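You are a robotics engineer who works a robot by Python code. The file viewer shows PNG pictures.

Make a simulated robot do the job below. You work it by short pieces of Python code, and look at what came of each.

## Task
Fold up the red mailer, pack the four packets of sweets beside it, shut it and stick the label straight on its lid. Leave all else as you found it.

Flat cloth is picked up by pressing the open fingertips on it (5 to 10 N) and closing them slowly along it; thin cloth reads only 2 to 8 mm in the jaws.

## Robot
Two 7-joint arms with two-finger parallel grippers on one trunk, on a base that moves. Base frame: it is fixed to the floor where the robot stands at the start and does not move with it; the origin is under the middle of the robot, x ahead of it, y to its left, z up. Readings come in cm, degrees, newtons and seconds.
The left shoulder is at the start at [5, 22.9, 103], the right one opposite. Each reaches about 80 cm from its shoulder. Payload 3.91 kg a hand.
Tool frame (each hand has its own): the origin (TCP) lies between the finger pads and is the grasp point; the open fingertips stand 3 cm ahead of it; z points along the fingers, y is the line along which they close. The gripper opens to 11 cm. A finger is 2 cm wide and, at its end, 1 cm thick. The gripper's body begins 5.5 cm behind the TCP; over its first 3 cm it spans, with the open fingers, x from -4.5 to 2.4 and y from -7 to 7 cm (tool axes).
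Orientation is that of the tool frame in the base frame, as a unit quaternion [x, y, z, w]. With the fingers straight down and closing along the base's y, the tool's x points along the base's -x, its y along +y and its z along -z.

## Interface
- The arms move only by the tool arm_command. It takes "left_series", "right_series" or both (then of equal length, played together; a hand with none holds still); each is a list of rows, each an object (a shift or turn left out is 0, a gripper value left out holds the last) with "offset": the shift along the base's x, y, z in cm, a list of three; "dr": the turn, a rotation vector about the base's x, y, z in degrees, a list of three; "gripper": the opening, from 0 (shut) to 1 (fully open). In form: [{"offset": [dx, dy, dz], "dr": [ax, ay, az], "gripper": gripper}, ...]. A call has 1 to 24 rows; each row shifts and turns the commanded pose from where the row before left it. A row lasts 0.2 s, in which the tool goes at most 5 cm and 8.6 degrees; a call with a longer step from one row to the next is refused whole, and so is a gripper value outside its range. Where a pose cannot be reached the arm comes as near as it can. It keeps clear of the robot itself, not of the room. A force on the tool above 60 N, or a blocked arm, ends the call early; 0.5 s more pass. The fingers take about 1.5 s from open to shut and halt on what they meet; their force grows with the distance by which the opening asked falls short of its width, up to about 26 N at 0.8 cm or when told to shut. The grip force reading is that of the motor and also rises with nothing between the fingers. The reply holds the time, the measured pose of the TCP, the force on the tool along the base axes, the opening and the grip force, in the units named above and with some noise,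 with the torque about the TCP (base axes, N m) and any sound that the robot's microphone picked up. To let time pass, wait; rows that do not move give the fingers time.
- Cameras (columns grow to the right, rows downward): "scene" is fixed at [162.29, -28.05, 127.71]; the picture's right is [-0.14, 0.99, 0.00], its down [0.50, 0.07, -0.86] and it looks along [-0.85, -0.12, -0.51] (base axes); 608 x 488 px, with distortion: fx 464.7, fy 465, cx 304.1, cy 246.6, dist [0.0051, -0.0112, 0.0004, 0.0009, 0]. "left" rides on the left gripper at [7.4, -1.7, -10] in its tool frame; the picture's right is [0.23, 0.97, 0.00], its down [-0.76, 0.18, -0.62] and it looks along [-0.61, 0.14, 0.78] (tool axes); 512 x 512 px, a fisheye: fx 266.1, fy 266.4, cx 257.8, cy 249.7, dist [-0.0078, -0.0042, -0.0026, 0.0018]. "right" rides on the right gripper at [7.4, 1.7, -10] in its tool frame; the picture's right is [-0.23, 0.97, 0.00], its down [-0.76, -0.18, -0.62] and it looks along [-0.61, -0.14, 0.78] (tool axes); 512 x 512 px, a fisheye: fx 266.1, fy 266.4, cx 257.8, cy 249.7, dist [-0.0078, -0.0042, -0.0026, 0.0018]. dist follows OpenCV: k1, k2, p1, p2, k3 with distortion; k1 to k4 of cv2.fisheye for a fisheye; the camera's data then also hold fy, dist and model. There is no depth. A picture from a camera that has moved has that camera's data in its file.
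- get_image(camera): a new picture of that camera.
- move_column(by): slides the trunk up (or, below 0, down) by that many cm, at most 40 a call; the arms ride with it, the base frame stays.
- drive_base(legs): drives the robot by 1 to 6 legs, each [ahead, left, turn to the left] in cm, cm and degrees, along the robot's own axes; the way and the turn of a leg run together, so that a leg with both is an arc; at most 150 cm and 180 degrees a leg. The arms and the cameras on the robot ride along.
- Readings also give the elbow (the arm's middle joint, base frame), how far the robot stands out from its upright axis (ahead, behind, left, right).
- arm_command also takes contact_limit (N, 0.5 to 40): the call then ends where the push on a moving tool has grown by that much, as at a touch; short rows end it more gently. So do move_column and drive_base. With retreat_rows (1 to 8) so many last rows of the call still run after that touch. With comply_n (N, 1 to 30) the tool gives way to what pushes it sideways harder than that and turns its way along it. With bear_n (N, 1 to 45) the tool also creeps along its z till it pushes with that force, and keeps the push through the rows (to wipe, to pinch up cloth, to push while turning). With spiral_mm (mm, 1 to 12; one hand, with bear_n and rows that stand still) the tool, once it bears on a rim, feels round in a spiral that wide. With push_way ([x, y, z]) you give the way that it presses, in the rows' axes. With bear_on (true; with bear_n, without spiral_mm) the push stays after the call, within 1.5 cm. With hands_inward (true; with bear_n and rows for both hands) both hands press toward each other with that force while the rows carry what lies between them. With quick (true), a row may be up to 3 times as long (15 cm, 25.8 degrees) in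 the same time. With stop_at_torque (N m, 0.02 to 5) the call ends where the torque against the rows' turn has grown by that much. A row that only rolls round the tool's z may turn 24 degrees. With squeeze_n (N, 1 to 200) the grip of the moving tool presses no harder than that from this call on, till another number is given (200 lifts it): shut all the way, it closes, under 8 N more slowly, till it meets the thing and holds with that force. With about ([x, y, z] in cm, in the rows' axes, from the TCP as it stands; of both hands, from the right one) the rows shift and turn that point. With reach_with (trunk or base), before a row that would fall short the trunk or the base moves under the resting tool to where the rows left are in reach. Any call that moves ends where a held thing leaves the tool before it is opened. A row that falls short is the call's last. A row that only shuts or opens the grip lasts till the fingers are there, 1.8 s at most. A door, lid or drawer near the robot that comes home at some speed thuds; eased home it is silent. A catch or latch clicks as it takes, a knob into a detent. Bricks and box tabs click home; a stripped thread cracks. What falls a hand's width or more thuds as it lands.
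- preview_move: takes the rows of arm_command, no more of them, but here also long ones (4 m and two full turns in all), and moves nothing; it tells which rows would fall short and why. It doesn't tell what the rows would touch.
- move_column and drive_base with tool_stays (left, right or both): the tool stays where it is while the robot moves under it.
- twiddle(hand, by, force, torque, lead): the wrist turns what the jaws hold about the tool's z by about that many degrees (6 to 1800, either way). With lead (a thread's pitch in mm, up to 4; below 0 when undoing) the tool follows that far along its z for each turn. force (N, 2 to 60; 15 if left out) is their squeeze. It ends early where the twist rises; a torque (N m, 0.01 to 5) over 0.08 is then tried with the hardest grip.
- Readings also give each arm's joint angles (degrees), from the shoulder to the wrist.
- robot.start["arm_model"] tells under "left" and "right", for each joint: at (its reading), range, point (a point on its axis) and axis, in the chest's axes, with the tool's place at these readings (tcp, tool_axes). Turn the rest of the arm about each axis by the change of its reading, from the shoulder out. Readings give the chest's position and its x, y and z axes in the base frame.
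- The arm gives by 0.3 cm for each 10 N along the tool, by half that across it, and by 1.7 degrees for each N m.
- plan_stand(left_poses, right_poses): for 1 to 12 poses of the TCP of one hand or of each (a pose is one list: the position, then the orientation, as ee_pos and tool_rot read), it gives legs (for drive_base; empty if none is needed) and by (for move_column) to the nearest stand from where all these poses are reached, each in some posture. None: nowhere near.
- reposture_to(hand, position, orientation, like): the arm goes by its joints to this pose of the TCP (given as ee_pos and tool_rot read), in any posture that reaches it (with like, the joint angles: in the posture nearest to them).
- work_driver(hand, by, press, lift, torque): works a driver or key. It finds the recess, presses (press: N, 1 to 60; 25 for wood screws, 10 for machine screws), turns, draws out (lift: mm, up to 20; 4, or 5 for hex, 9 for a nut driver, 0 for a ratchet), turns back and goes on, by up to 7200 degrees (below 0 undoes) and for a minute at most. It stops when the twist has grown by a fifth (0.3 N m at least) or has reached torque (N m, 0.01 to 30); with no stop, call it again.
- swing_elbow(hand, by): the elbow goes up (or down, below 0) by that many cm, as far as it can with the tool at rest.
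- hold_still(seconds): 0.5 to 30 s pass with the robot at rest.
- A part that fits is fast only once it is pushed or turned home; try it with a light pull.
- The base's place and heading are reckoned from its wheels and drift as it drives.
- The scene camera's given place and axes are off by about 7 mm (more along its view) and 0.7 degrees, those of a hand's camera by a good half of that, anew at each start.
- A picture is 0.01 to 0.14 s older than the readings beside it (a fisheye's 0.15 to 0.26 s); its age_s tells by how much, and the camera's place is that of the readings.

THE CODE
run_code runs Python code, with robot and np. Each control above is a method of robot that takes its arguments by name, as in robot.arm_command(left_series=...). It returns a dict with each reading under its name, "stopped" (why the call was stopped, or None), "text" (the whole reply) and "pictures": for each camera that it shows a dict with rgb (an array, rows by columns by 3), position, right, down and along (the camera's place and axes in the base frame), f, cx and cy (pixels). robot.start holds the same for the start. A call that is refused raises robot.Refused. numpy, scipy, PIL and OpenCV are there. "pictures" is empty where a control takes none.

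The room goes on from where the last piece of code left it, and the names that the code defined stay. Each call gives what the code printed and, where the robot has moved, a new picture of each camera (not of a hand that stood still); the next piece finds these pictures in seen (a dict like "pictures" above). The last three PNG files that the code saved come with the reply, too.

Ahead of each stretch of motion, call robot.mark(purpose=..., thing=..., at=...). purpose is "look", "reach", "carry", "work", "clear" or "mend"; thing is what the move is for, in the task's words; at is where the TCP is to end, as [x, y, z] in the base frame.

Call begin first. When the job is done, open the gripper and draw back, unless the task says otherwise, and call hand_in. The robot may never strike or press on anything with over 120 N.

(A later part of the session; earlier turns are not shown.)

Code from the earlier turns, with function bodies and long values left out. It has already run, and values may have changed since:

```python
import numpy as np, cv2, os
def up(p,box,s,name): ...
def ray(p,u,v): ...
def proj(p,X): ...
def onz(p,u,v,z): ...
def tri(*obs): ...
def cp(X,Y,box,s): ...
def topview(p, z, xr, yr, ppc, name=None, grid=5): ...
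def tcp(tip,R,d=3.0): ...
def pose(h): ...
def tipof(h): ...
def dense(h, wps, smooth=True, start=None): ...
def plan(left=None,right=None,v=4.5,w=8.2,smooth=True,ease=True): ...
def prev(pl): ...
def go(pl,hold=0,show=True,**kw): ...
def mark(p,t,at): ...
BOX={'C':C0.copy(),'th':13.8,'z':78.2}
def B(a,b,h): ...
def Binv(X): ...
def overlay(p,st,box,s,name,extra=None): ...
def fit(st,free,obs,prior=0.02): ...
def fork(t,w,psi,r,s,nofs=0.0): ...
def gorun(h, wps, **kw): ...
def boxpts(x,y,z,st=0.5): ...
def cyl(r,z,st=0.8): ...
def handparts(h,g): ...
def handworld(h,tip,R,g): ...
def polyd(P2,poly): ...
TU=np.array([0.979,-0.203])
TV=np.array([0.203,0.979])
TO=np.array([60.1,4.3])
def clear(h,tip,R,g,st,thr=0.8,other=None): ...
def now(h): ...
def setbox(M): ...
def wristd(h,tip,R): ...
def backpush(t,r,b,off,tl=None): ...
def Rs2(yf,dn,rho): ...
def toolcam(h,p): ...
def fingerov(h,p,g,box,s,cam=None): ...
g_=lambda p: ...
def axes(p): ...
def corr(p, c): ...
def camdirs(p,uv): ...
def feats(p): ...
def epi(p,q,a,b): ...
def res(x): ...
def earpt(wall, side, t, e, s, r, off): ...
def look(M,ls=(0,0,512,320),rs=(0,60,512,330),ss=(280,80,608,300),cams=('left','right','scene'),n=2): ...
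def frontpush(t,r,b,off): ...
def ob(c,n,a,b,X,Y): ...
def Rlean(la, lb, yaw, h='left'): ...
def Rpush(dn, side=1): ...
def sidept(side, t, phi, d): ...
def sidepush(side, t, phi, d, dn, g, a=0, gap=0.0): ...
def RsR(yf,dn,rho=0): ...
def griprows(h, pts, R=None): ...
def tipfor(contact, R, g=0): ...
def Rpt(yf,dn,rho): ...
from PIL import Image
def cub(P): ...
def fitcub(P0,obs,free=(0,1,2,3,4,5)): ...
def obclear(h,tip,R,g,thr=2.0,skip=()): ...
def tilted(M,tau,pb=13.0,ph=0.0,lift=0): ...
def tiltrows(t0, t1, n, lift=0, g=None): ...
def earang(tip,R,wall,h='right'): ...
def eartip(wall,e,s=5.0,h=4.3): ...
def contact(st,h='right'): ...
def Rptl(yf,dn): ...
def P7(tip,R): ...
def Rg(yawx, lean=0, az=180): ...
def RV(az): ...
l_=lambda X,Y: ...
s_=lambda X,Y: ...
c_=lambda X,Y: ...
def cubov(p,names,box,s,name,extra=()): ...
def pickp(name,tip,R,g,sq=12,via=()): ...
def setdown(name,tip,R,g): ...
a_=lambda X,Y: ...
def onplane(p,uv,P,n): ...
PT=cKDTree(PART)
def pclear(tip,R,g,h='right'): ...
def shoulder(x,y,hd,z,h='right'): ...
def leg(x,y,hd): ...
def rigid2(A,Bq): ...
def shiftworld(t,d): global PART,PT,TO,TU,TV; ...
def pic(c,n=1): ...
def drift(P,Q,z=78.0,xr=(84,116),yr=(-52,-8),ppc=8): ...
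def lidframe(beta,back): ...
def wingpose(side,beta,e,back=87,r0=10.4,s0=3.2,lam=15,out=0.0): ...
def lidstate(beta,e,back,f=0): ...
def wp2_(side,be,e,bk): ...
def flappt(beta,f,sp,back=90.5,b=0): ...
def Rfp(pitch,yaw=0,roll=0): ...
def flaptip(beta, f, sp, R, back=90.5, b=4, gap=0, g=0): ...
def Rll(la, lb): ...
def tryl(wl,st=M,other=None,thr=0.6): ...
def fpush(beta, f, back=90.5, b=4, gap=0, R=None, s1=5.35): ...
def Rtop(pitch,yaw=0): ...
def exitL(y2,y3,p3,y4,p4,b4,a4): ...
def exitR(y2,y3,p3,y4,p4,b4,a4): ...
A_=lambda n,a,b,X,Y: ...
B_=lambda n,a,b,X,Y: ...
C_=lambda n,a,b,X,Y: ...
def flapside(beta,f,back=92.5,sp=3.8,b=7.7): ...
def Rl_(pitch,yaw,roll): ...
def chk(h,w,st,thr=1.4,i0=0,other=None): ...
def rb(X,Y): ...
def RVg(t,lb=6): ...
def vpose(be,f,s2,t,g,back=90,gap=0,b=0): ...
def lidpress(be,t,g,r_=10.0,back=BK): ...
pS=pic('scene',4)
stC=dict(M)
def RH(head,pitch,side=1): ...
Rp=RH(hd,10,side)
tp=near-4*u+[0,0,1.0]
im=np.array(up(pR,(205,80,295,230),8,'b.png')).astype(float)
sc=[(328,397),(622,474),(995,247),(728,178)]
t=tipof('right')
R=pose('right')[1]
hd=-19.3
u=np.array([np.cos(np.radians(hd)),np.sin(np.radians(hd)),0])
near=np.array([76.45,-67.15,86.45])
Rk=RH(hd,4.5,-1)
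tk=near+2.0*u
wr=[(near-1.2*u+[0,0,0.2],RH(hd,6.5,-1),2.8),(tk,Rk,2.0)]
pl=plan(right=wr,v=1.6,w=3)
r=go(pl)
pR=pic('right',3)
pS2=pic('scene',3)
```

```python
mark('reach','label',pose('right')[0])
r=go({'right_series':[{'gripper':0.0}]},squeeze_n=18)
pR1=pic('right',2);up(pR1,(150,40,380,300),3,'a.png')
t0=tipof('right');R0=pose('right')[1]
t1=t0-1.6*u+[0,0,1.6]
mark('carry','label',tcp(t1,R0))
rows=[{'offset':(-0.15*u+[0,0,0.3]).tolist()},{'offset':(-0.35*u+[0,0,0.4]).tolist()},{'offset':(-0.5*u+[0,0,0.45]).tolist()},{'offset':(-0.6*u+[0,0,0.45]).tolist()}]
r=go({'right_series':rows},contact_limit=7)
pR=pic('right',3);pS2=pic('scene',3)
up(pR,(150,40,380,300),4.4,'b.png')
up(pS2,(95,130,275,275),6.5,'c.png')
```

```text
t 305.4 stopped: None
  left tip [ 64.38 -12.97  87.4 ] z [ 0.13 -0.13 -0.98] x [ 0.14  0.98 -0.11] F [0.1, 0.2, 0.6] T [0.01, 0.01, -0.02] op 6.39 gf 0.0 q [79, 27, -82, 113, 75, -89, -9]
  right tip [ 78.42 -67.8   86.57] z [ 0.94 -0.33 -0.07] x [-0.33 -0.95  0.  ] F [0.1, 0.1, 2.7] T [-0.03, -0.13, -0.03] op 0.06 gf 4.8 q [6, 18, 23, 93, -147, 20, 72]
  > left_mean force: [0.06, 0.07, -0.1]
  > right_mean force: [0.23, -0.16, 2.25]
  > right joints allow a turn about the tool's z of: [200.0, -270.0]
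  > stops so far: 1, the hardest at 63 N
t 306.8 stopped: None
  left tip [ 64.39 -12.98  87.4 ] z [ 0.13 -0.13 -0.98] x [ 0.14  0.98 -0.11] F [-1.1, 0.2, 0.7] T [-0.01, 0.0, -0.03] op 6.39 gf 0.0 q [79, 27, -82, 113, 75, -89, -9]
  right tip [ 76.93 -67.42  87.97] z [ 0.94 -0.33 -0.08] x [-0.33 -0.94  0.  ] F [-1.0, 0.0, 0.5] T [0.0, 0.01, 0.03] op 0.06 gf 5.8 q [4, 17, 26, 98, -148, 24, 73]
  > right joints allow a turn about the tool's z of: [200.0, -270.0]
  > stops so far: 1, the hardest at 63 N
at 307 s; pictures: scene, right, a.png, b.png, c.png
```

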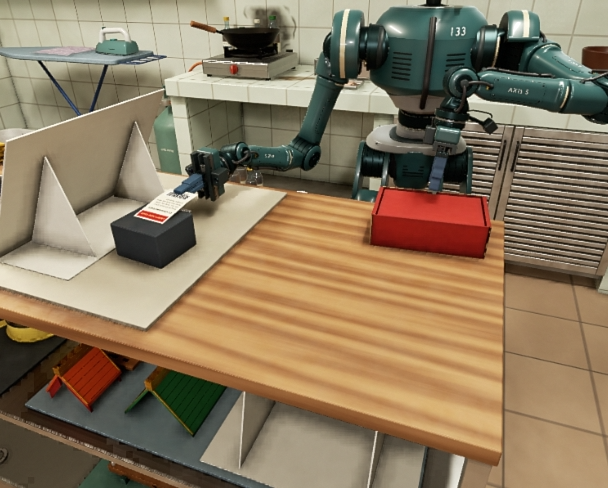

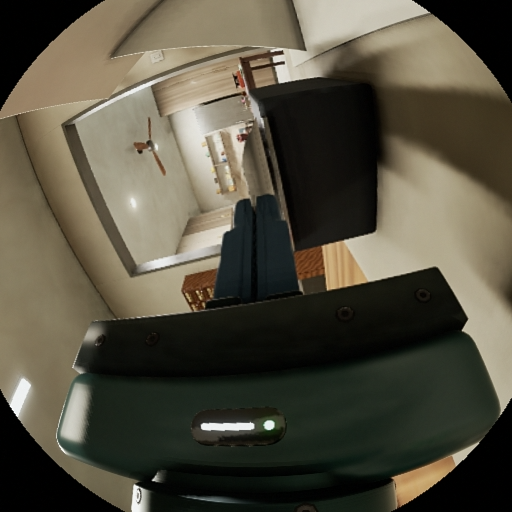

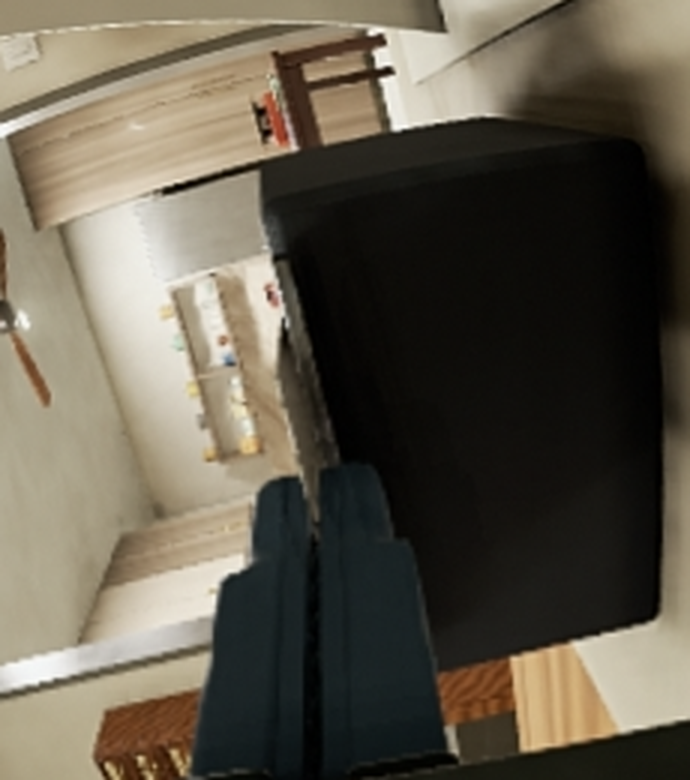

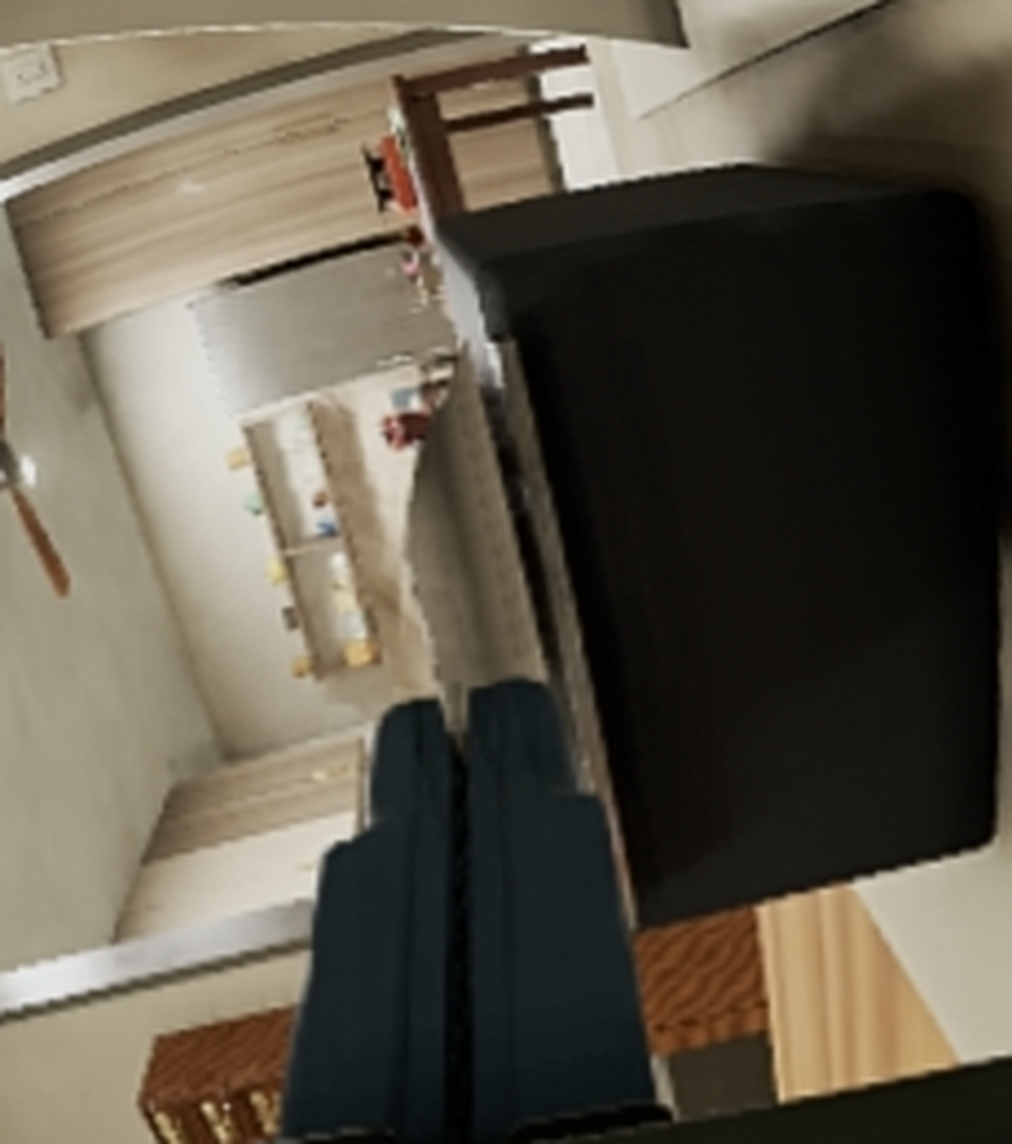

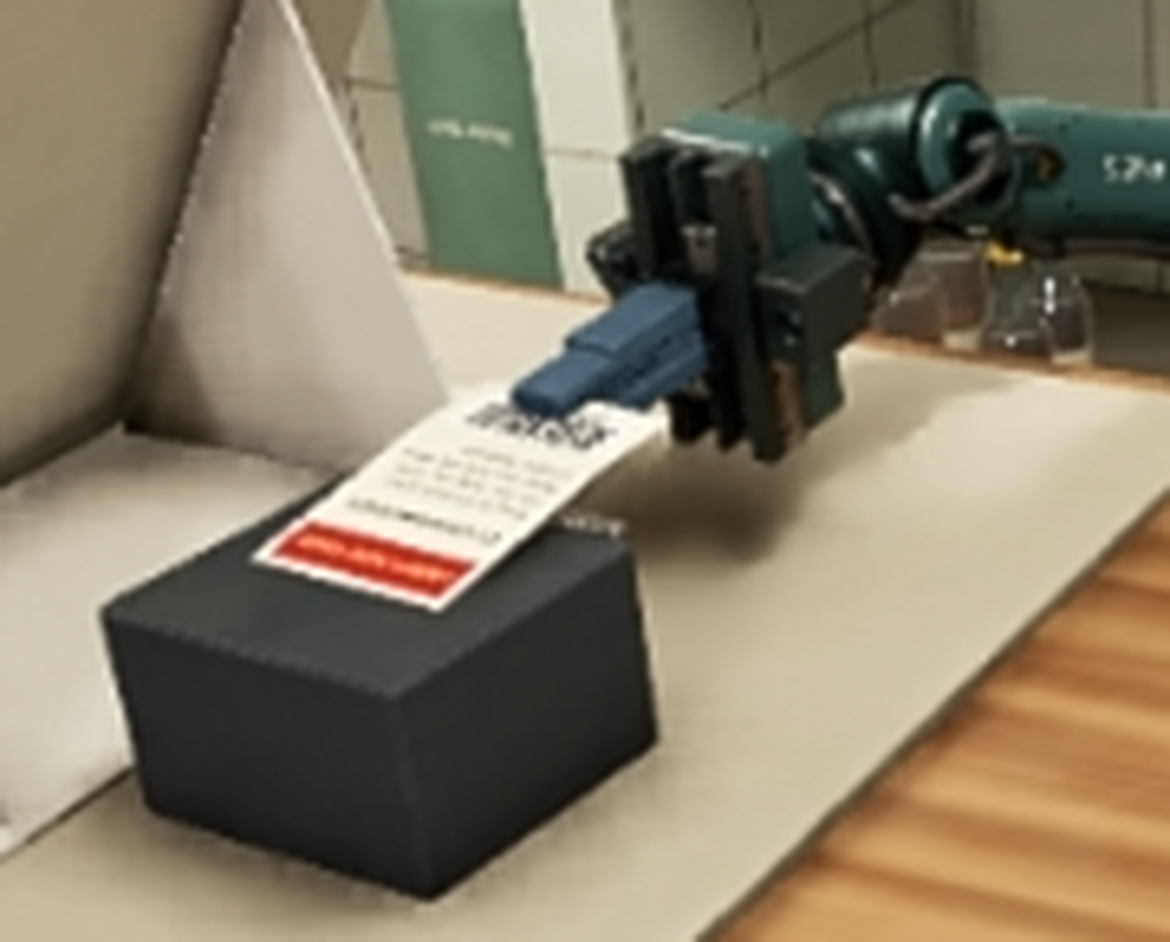

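```python
t0=tipof('right')
HB=BOX['th']+90
Rq=RH(HB,4.5,-1);tq=B(0.1,-6.5,18)
wr=[(t0-1.0*u+[0,0.6,4.5],RH(hd+1,4.5,-1),None),(np.array([74,-59.5,96.3]),RH(-4,4.5,-1),None),(np.array([72,-42,97.2]),RH(36,4.5,-1),None),(tq,Rq,None)]
RW=RVg(0,10);tW=B(0.1,9.0,12.5)
wl=[(B(-4.5,2.5,11.5),RVg(6,7),5.6),(tW,RW,3.5)]
chk('right',wr,stC,thr=2,other=('left',tW,RW,3.5));chk('left',wl,stC,thr=2)
D=dense('right',wr);Ts=D[0]+D[1].apply([0,0,3])
print([min(pclear(Ts[i],D[1][i],0).values()) for i in range(0,600,30)])
prev(plan(left=wl,right=wr,v=3.6,w=7))
prev(plan(right=wr+[(B(0.1,-3.85,8.5),RH(HB,10,-1),None)],v=3.6,w=7))
```

```text
right minw 33.9 maxw 43.0 []
  rows 15 | every row is in reach
  left minw 37.0 maxw 42.6 [(0, ['f-/front 1.8'])]
  rows 4 | every row is in reach
[5.5, 6.4, 7.2, 8.8, 9.6, 10.3, 11.0, 11.8, 12.9, 14.1, 15.0, 14.8, 14.9, 15.5, 16.4, 17.9, 19.8, 22.0, 24.6, 27.1]
rows 17 | every row is in reach
rows 20 | every row is in reach
at 307 s; pictures: scene
```

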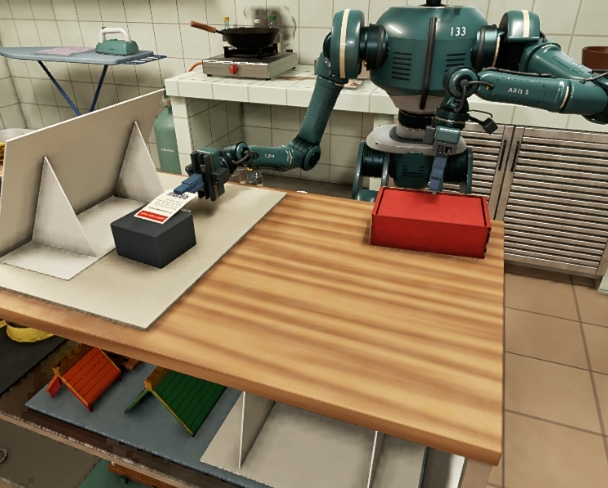

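```python
mark('carry','label',tcp(tq,Rq))
r=go(plan(left=wl,right=wr,v=3.6,w=7))
print(r['right_elbow'])
pL=pic('left',3);pR=pic('right',3);pS2=pic('scene',3)
overlay(pL,stC,(60,40,460,340),2.8,'a.png')
overlay(pR,stC,(100,0,512,320),2.8,'b.png')
up(pS2,(300,90,540,270),5,'c.png')
```

```text
t 310.6 stopped: None
  left tip [71.14 -4.93 90.63] z [-0.03 -0.17 -0.99] x [ 0.12  0.98 -0.17] F [-0.2, -0.2, -0.3] T [0.01, 0.01, -0.01] op 3.53 gf 0.0 q [80, 37, -74, 98, 89, -92, -33]
  right tip [ 69.2  -20.02  96.13] z [ 0.12  0.99 -0.08] x [ 0.99 -0.12  0.  ] F [0.2, -0.4, -1.4] T [0.0, 0.01, 0.0] op 0.06 gf 5.5 q [25, 24, -17, 101, -74, 69, 30]
  > left joints allow a turn about the tool's z of: [130.0, -200.0]
  > right joints allow a turn about the tool's z of: [230.0, -200.0]
  > stops so far: 1, the hardest at 63 N
[40.28, -49.9, 86.15]
at 311 s; pictures: scene, right, left, a.png, b.png, c.png
```

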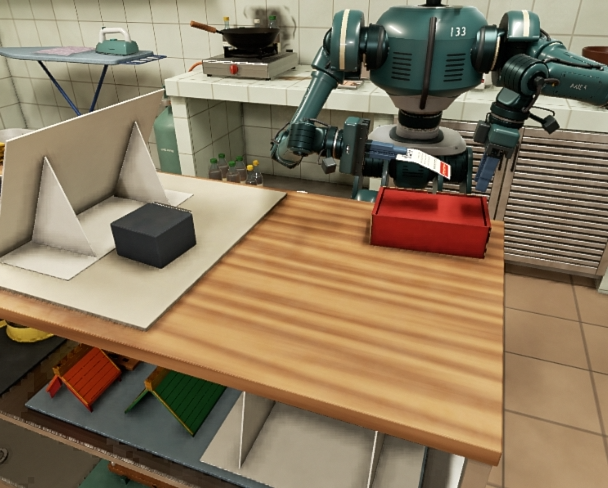

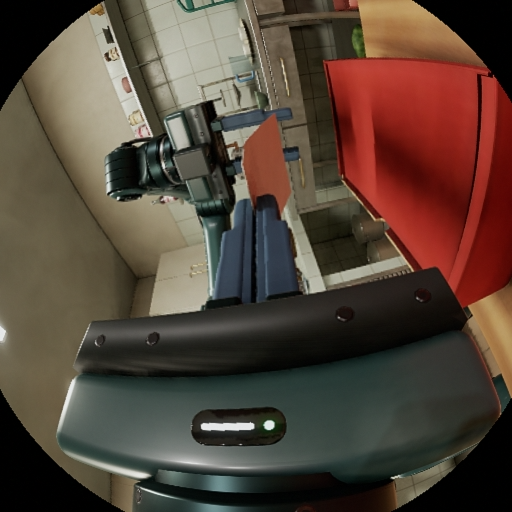

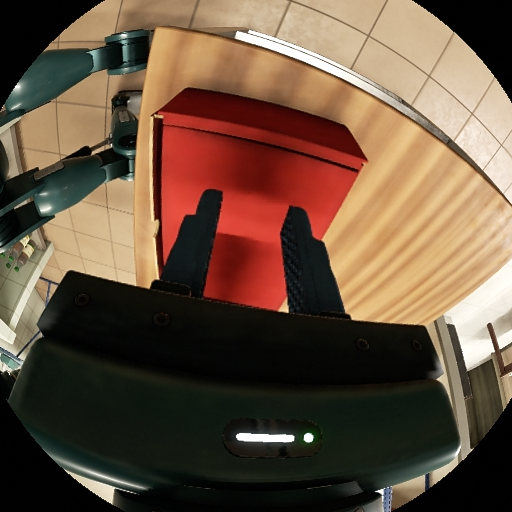

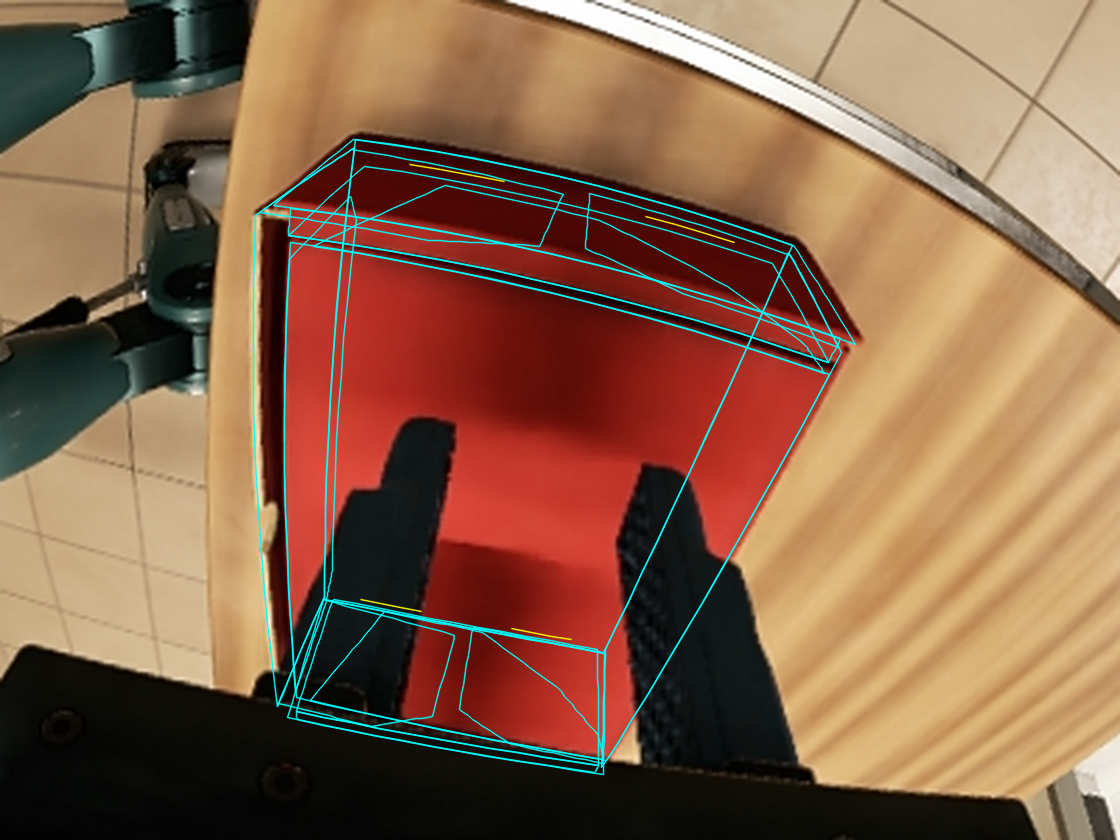

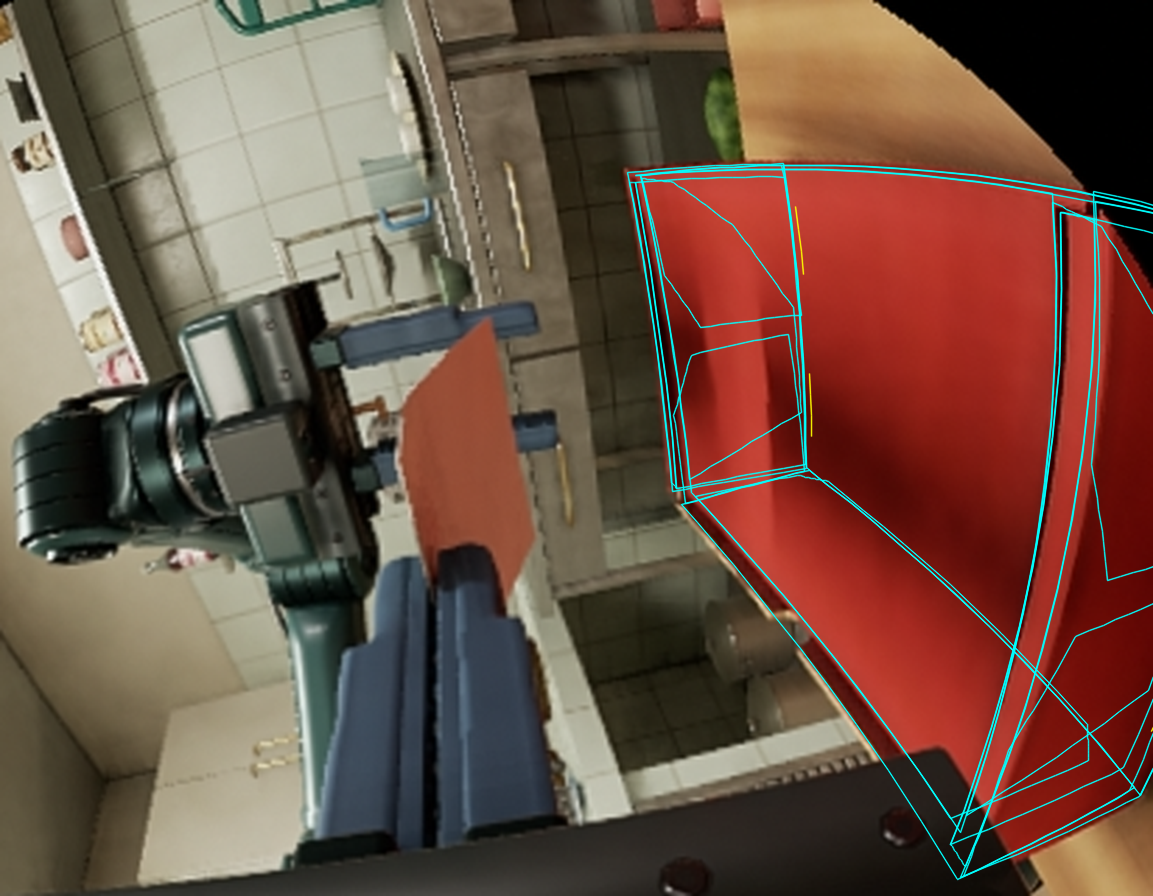

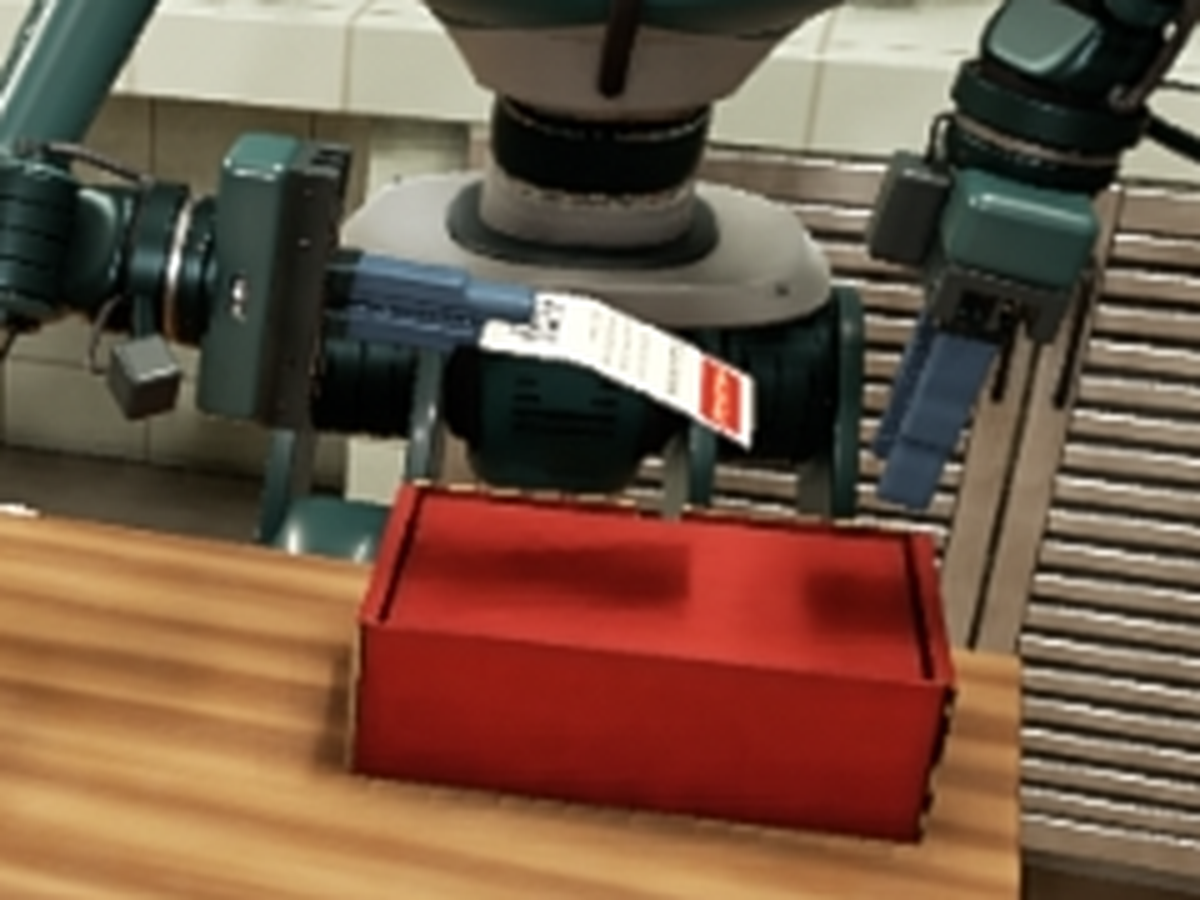

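```python
pR=pic('right',5);pS2=pic('scene',5);pL=pic('left',4)
up(pR,(225,100,315,240),8,'b.png')
up(pS2,(360,135,500,235),8.5,'c.png')
topview(pL,BOX['z']+7.2,(59,82),(-29,2),36,'a.png',grid=0)
```

```text
at 311 s; pictures: b.png, c.png, a.png
```

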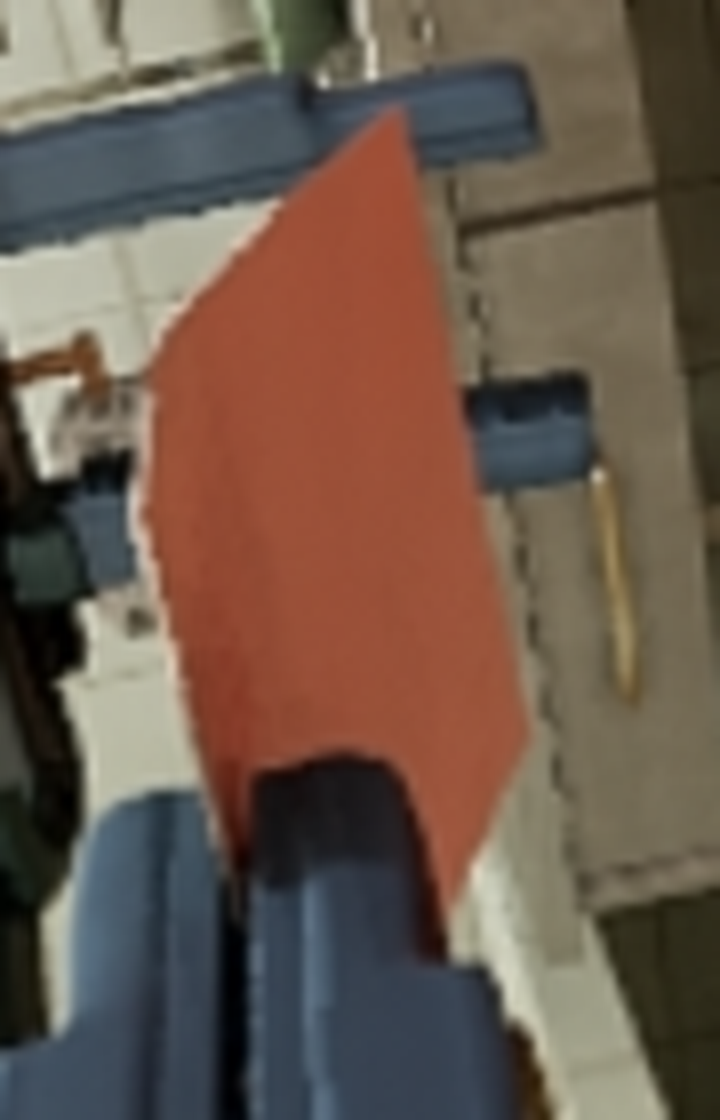

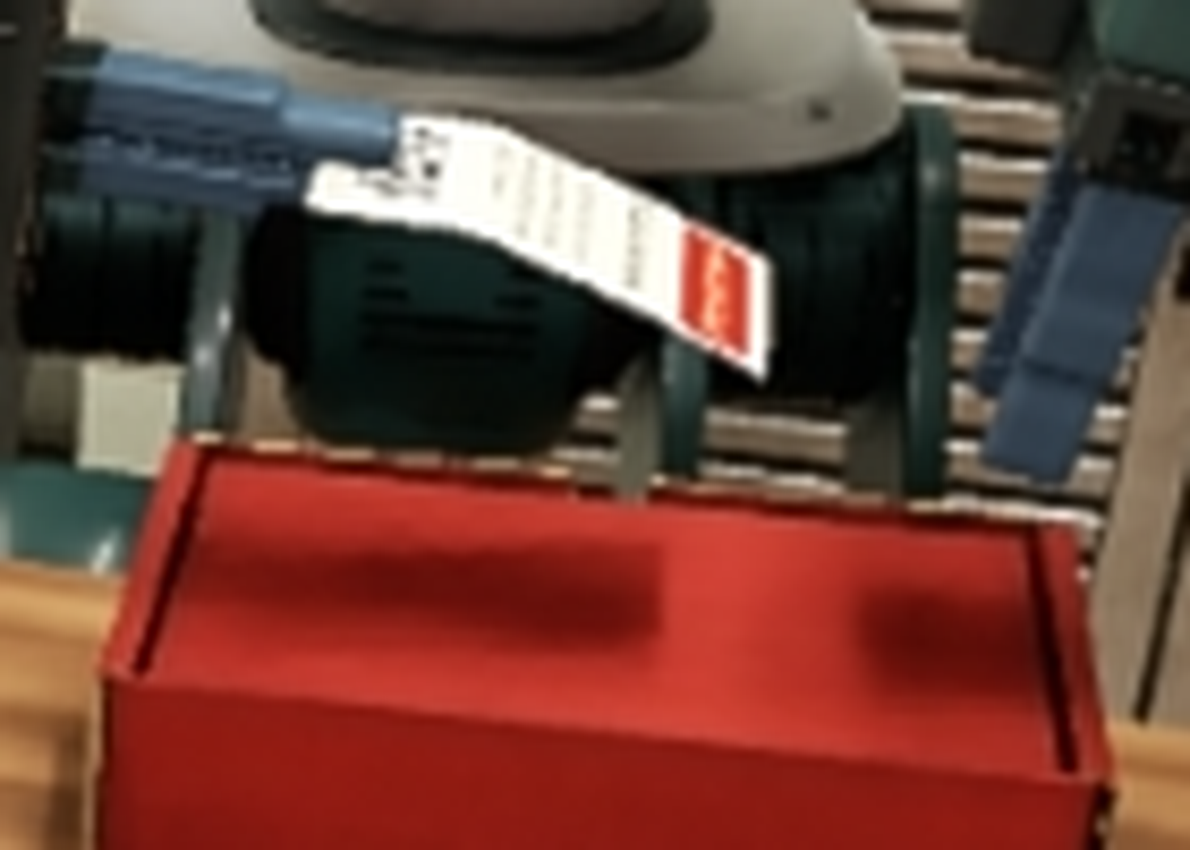

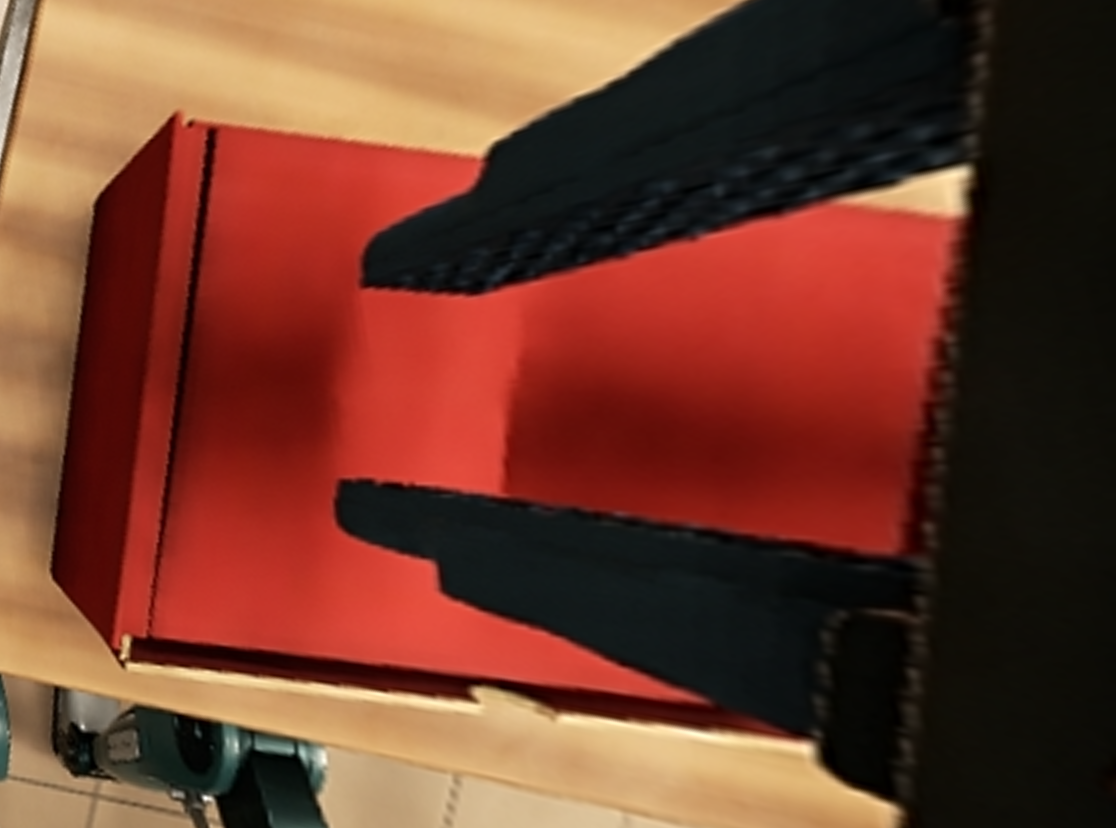

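```python
def S(X,Y): return (pS2,*cp(X,Y,(360,135),8.5))
def Rr(X,Y): return (pR,*cp(X,Y,(225,100),8))
A,e1=tri(S(766,384),Rr(403,104));Bq,e2=tri(S(774,262),Rr(531,738));print(Binv(A).round(2),e1,Binv(Bq).round(2),e2,np.linalg.norm(A-Bq))
print('tip',Binv(tipof('right')).round(2),'left tip',Binv(tipof('left')).round(2))
# scene: lid corners
for X,Y in[(207,458),(1024,538),(1063,770),(150,672)]: print(Binv(onz(*S(X,Y),BOX['z']+7.2)).round(2))
# scene alone, at the heights found
hh=(A[2]+Bq[2])/2
for X,Y in[(766,384),(774,262)]: print('far',Binv(onz(*S(X,Y),hh)).round(2))
t=tipof('right');R=pose('right')[1]
for X,Y,dz in[(303,208,0.16),(462,230,-0.2),(400,114,0.0),(495,121,-0.2)]: print('tab',Binv(onz(*S(X,Y),t[2]+dz)).round(2))
P=t+R.apply([0.9,-0.9*np.sign(R.apply([0,1,0])[2])*-1,0]);print('finger top corner px',((proj(pS2,P)[0]+.5-[360,135])*8.5).round(0))
# right camera alone: far edge level and 7.5 wide
o,d1=ray(*Rr(403,104));o,d2=ray(*Rr(531,738));k=d1[2]/d2[2];s=7.55/np.linalg.norm(d1-k*d2)
print('right alone',Binv(o+s*d1).round(2),Binv(o+s*k*d2).round(2),Binv(o).round(2))
```

```text
[ 3.73  3.01 14.65] [0.25, 0.25] [-4.09  3.24 14.72] [0.17, 0.17] 7.820300604177262
tip [ 0.07 -6.3  17.91] left tip [ 0.16  8.92 12.41]
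[ -5.81 -10.36   7.2 ]
[-5.46 10.52  7.2 ]
[ 7.66 10.56  7.2 ]
[  7.47 -10.31   7.2 ]
far [ 4.49  2.96 14.68]
far [-3.67  3.23 14.68]
tab [ 4.58 -7.89 18.07]
tab [ 4.22 -4.25 17.71]
tab [-3.22 -6.17 17.91]
tab [-3.81 -3.87 17.71]
finger top corner px [389. 133.]
right alone [ 3.75  2.34 14.95] [-3.8   2.54 14.95] [  7.38 -19.54  17.16]
at 311 s; pictures: none, as the robot has not moved
```

```python
HB=-6.9+90+1.3
Rq=RH(HB,11,-1);tq=B(0.3,-3.4,12.5)
RW=RVg(0,8);tW=B(0.15,7.6,10.3)
chk('right',[(tq,Rq,None)],stC,thr=2,other=('left',tW,RW,3.5))
print(clear('right',B(0.3,-4.1,8.4),Rq,0,stC,thr=2.5))
mark('carry','label',tcp(tq,Rq))
r=go(plan(right=[(tq,Rq,None)],left=[(tW,RW,None)],v=1.5,w=3))
print(r['right_elbow'])
pR=pic('right',4);pS2=pic('scene',4);pL=pic('left',4)
up(pR,(180,40,400,280),4.5,'b.png')
up(pS2,(250,110,530,270),4.4,'c.png')
up(pL,(120,80,400,330),4.2,'a.png')
```

```text
right minw 41.7 maxw 43.5 [(540, ['body/outR 2.0']), (560, ['body/outR 1.8', 'body/stripR 1.9']), (580, ['body/outR 1.7', 'body/stripR 1.7']), (599, ['body/outR 1.5', 'body/stripR 1.6'])]
  rows 2 | every row is in reach
['f+/lid 0.2', 'f+/feR 2.3', 'f+/beR 2.0', 'f+/wingR 1.1', 'f+/outR 1.0', 'f+/stripR 0.6', 'f+/inR 0.8', 'f-/lid 1.2', 'f-/stripR 2.2', 'f-/inR 2.4', 'body/lid 2.5', 'body/feR 1.8', 'body/beR 1.6', 'body/wingR 2.3', 'body/outR 1.2', 'body/stripR 1.4', 'body/inR 2.2']
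t 312.0 stopped: None
  left tip [70.87 -6.14 88.62] z [-0.01 -0.14 -0.99] x [ 0.12  0.98 -0.14] F [-0.7, 0.7, -0.5] T [0.0, -0.02, 0.01] op 3.53 gf 0.0 q [80, 34, -78, 98, 87, -90, -31]
  right tip [ 70.04 -17.4   90.86] z [ 0.1   0.98 -0.19] x [ 1.  -0.1 -0. ] F [-0.2, -0.1, -0.4] T [-0.01, 0.01, -0.03] op 0.06 gf 4.8 q [26, 23, -24, 96, -79, 68, 28]
  > left joints allow a turn about the tool's z of: [140.0, -200.0]
  > right joints allow a turn about the tool's z of: [230.0, -200.0]
  > stops so far: 1, the hardest at 63 N
[40.96, -49.05, 85.99]
at 312 s; pictures: scene, right, left, b.png, c.png, a.png
```

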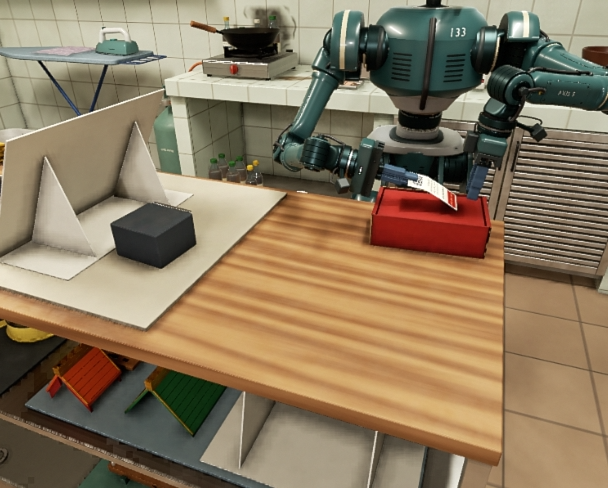

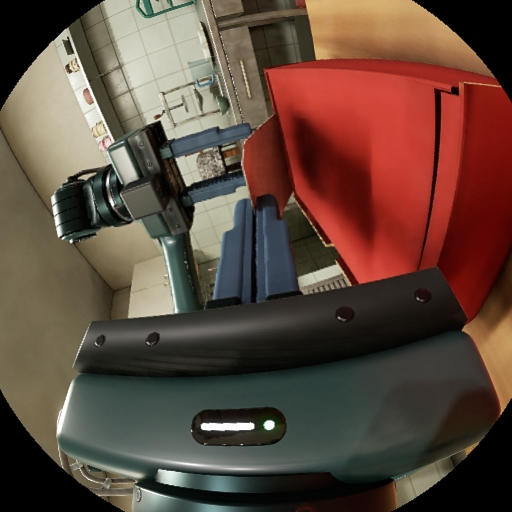

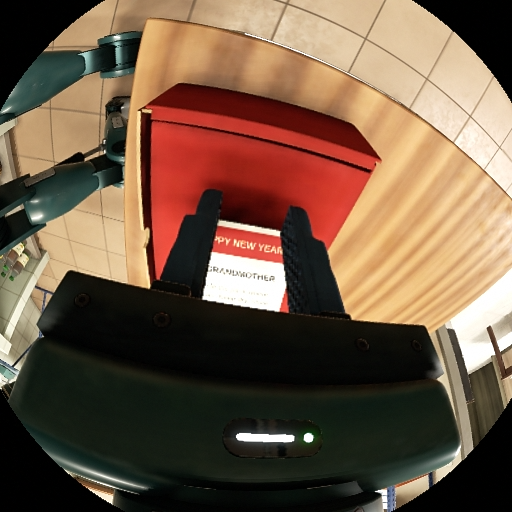

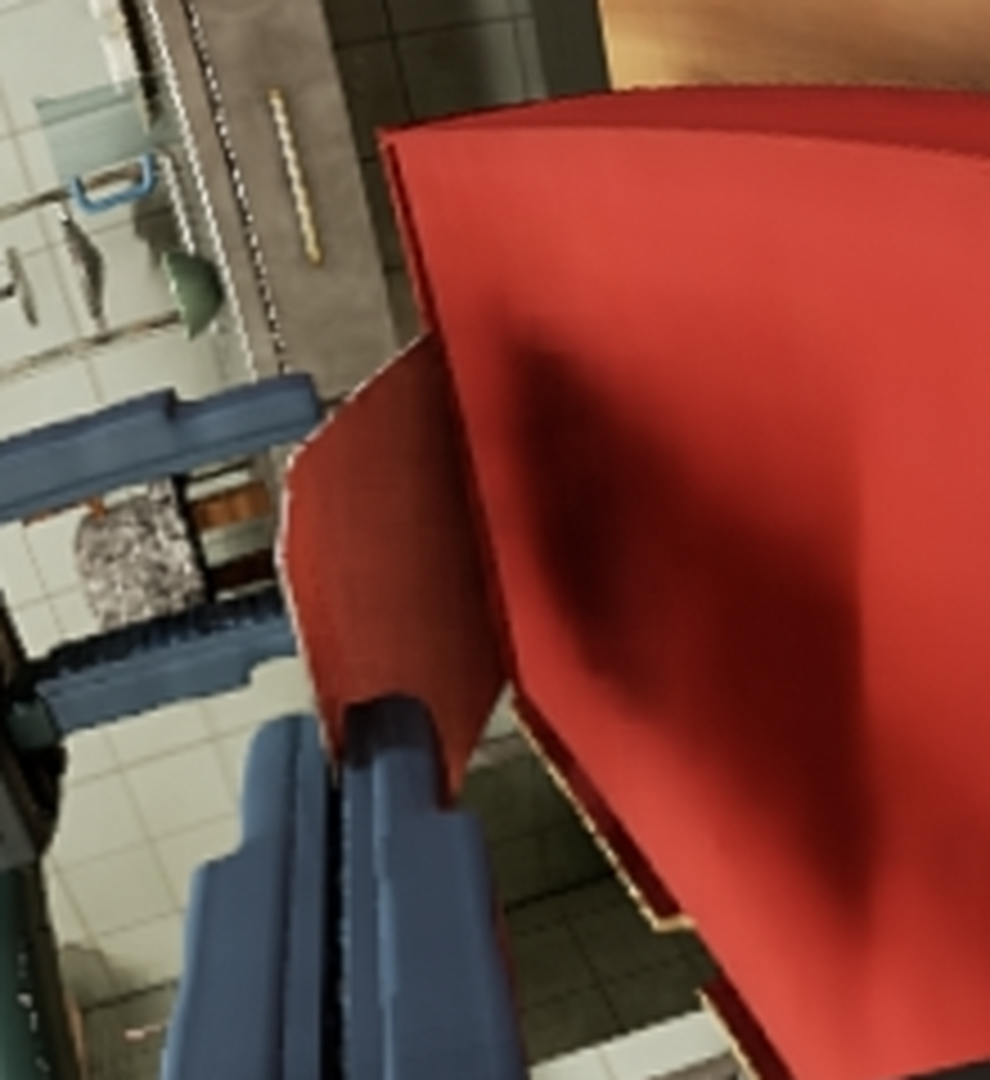

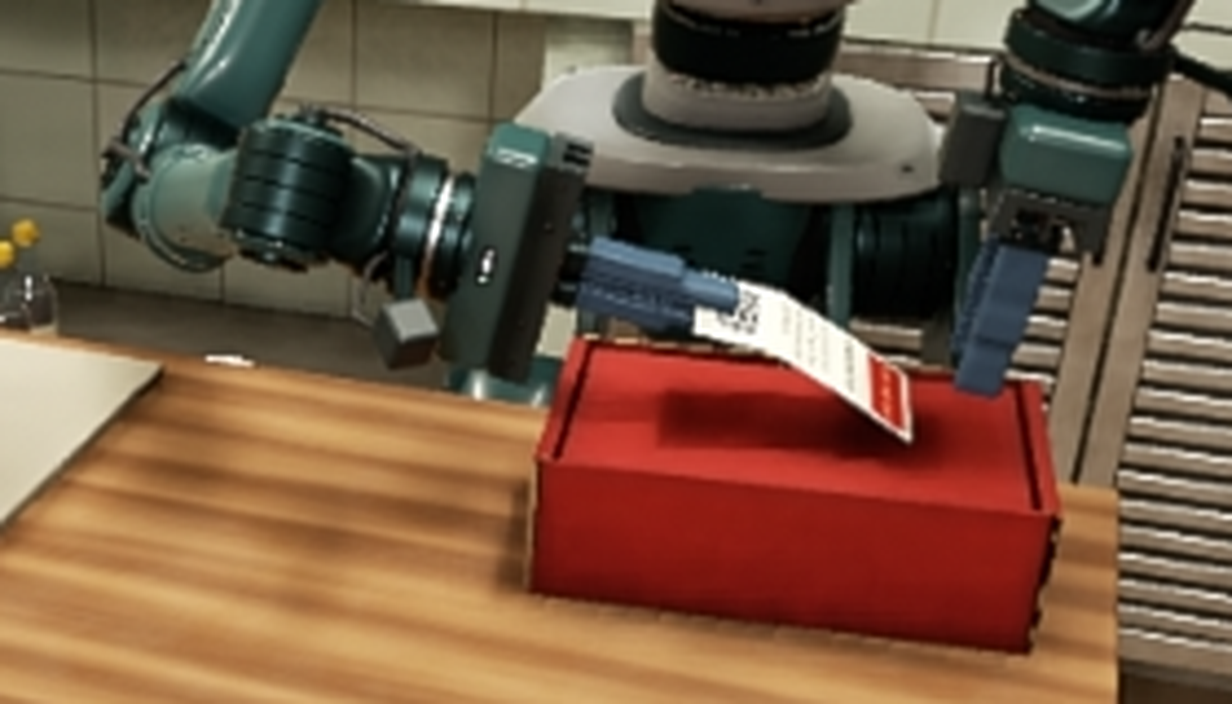

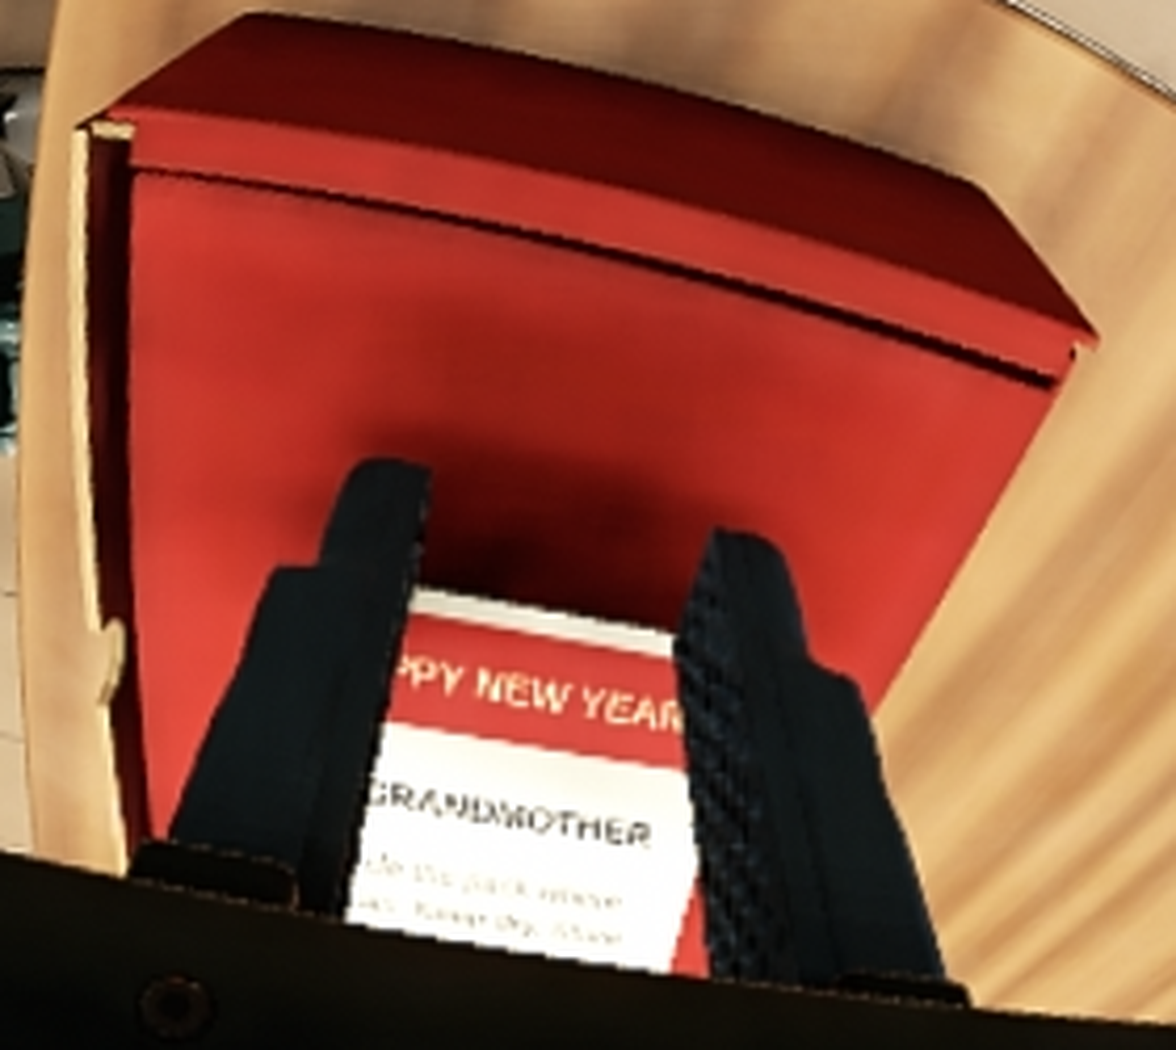

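```python
def Lp(X,Y,h): return Binv(onz(pL,*cp(X,Y,(120,80),4.2),BOX['z']+h))
def edge(im,us,v0,v1,ch,sign):
    out=[]
    for uu in us:
        col=im[v0:v1,uu,ch].astype(float);g=np.diff(col)*sign;k=g.argmax()
        ks=np.arange(max(k-1,0),min(k+2,len(g)));w=np.maximum(g[ks],0);out.append((uu,v0+0.5+(ks*w).sum()/w.sum()))
    return out
im=pL['rgb']
def ang(E,h):
    P=np.array([Binv(onz(pL,uu,vv,BOX['z']+h)) for uu,vv in E]);k=np.polyfit(P[:,0],P[:,1],1);return round(np.degrees(np.arctan(k[0])),2),round(k[1],2),round(np.std(np.polyval(k,P[:,0])-P[:,1]),3)
print('label far edge',ang(edge(im,range(223,278),214,236,1,1),8.4))
print('band lower edge',ang(edge(im,range(216,281),246,270,1,1),9.5))
for nm,a,b,h in[('wall top',(105,112),(1098,345),7.3),('wall top inner',(135,168),(1052,380),7.3),('base',(240,13),(980,187),0)]:
    P,Q=Lp(*a,h),Lp(*b,h);print(nm,P.round(2),Q.round(2),round(np.degrees(np.arctan2(Q[1]-P[1],Q[0]-P[0])),2))
print('lid front',Lp(130,200,6.9).round(2),Lp(150,830,6.9).round(2),'lid back',Lp(1052,395,7.3).round(2),Lp(880,712,7.3).round(2))
print('label +a edge',Lp(696,880,10.6).round(2),Lp(672,970,11.5).round(2))
A=tri((pS2,*cp(911,445,(250,110),4.4)),(pR,*cp(440,330,(180,40),4.5)));print(Binv(A[0]),A[1],Binv(tipof('right')))
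```

```text
label far edge (np.float64(1.37), np.float64(5.01), np.float64(0.018))
band lower edge (np.float64(5.69), np.float64(3.0), np.float64(0.369))
wall top [-7.63 11.71  7.3 ] [ 7.43 11.76  7.3 ] 0.22
wall top inner [-7.1  10.88  7.3 ] [ 6.99 10.92  7.3 ] 0.18
base [-7.84 11.69  0.  ] [ 7.53 11.78  0.  ] 0.36
lid front [-7.31 10.19  6.9 ] [-7.27 -5.35  6.9 ] lid back [ 7.11 10.68  7.3 ] [7.28 3.3  7.3 ]
label +a edge [ 3.95  1.45 10.6 ] [ 4.01 -0.22 11.5 ]
[3.79 5.32 8.11] [0.2, 0.2] [ 0.58 -3.59 12.64]
at 312 s; pictures: none, as the robot has not moved
```

```python
HB=HB-1.0;Rq=RH(HB,11,-1)
wr=[(B(0.25,-3.35,11.5),Rq,None),(B(0.25,-3.75,10.4),Rq,None),(B(0.25,-4.0,9.4),Rq,None),(B(0.25,-4.15,8.55),Rq,None)]
RW=RVg(-1,2);tW=B(-0.05,4.4,9.2)
mark('carry','label',tcp(wr[-1][0],Rq))
pl=plan(right=wr,v=0.75,w=1);n=len(pl['right_series'])
pll=plan(left=[(tW,RW,None)],v=1.3,w=2.5)['left_series'];print(n,len(pll))
pl['left_series']=[{} for i in range(n-len(pll))]+pll
prev(pl)
r=go(pl,contact_limit=6)
print(r['right_elbow'],Binv(tipof('right')),Binv(tipof('left')))
pR=pic('right',4);pS2=pic('scene',4);pL=pic('left',4)
up(pR,(180,40,420,300),4.2,'b.png')
up(pS2,(300,130,520,270),5.5,'c.png')
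up(pL,(100,50,420,330),3.8,'a.png')
```

```text
7 4
rows 7 | every row is in reach
t 314.7 stopped: None
  left tip [70.5  -9.5  87.52] z [-0.02 -0.04 -1.  ] x [ 0.12  0.99 -0.04] F [-0.4, 0.1, 0.4] T [0.02, -0.01, 0.01] op 3.53 gf 0.1 q [81, 26, -81, 94, 84, -94, -26]
  right tip [ 69.46 -17.85  86.86] z [ 0.11  0.97 -0.2 ] x [ 0.99 -0.11  0.01] F [-0.3, 0.0, 0.8] T [0.02, 0.03, 0.02] op 0.06 gf 6.1 q [22, 23, -24, 94, -79, 67, 21]
  > left joints allow a turn about the tool's z of: [140.0, -200.0]
  > right joints allow a turn about the tool's z of: [230.0, -190.0]
  > stops so far: 1, the hardest at 63 N
[39.41, -48.76, 85.03] [ 0.06 -4.11  8.64] [0.07 4.3  9.3 ]
at 315 s; pictures: scene, right, left, b.png, c.png, a.png
```

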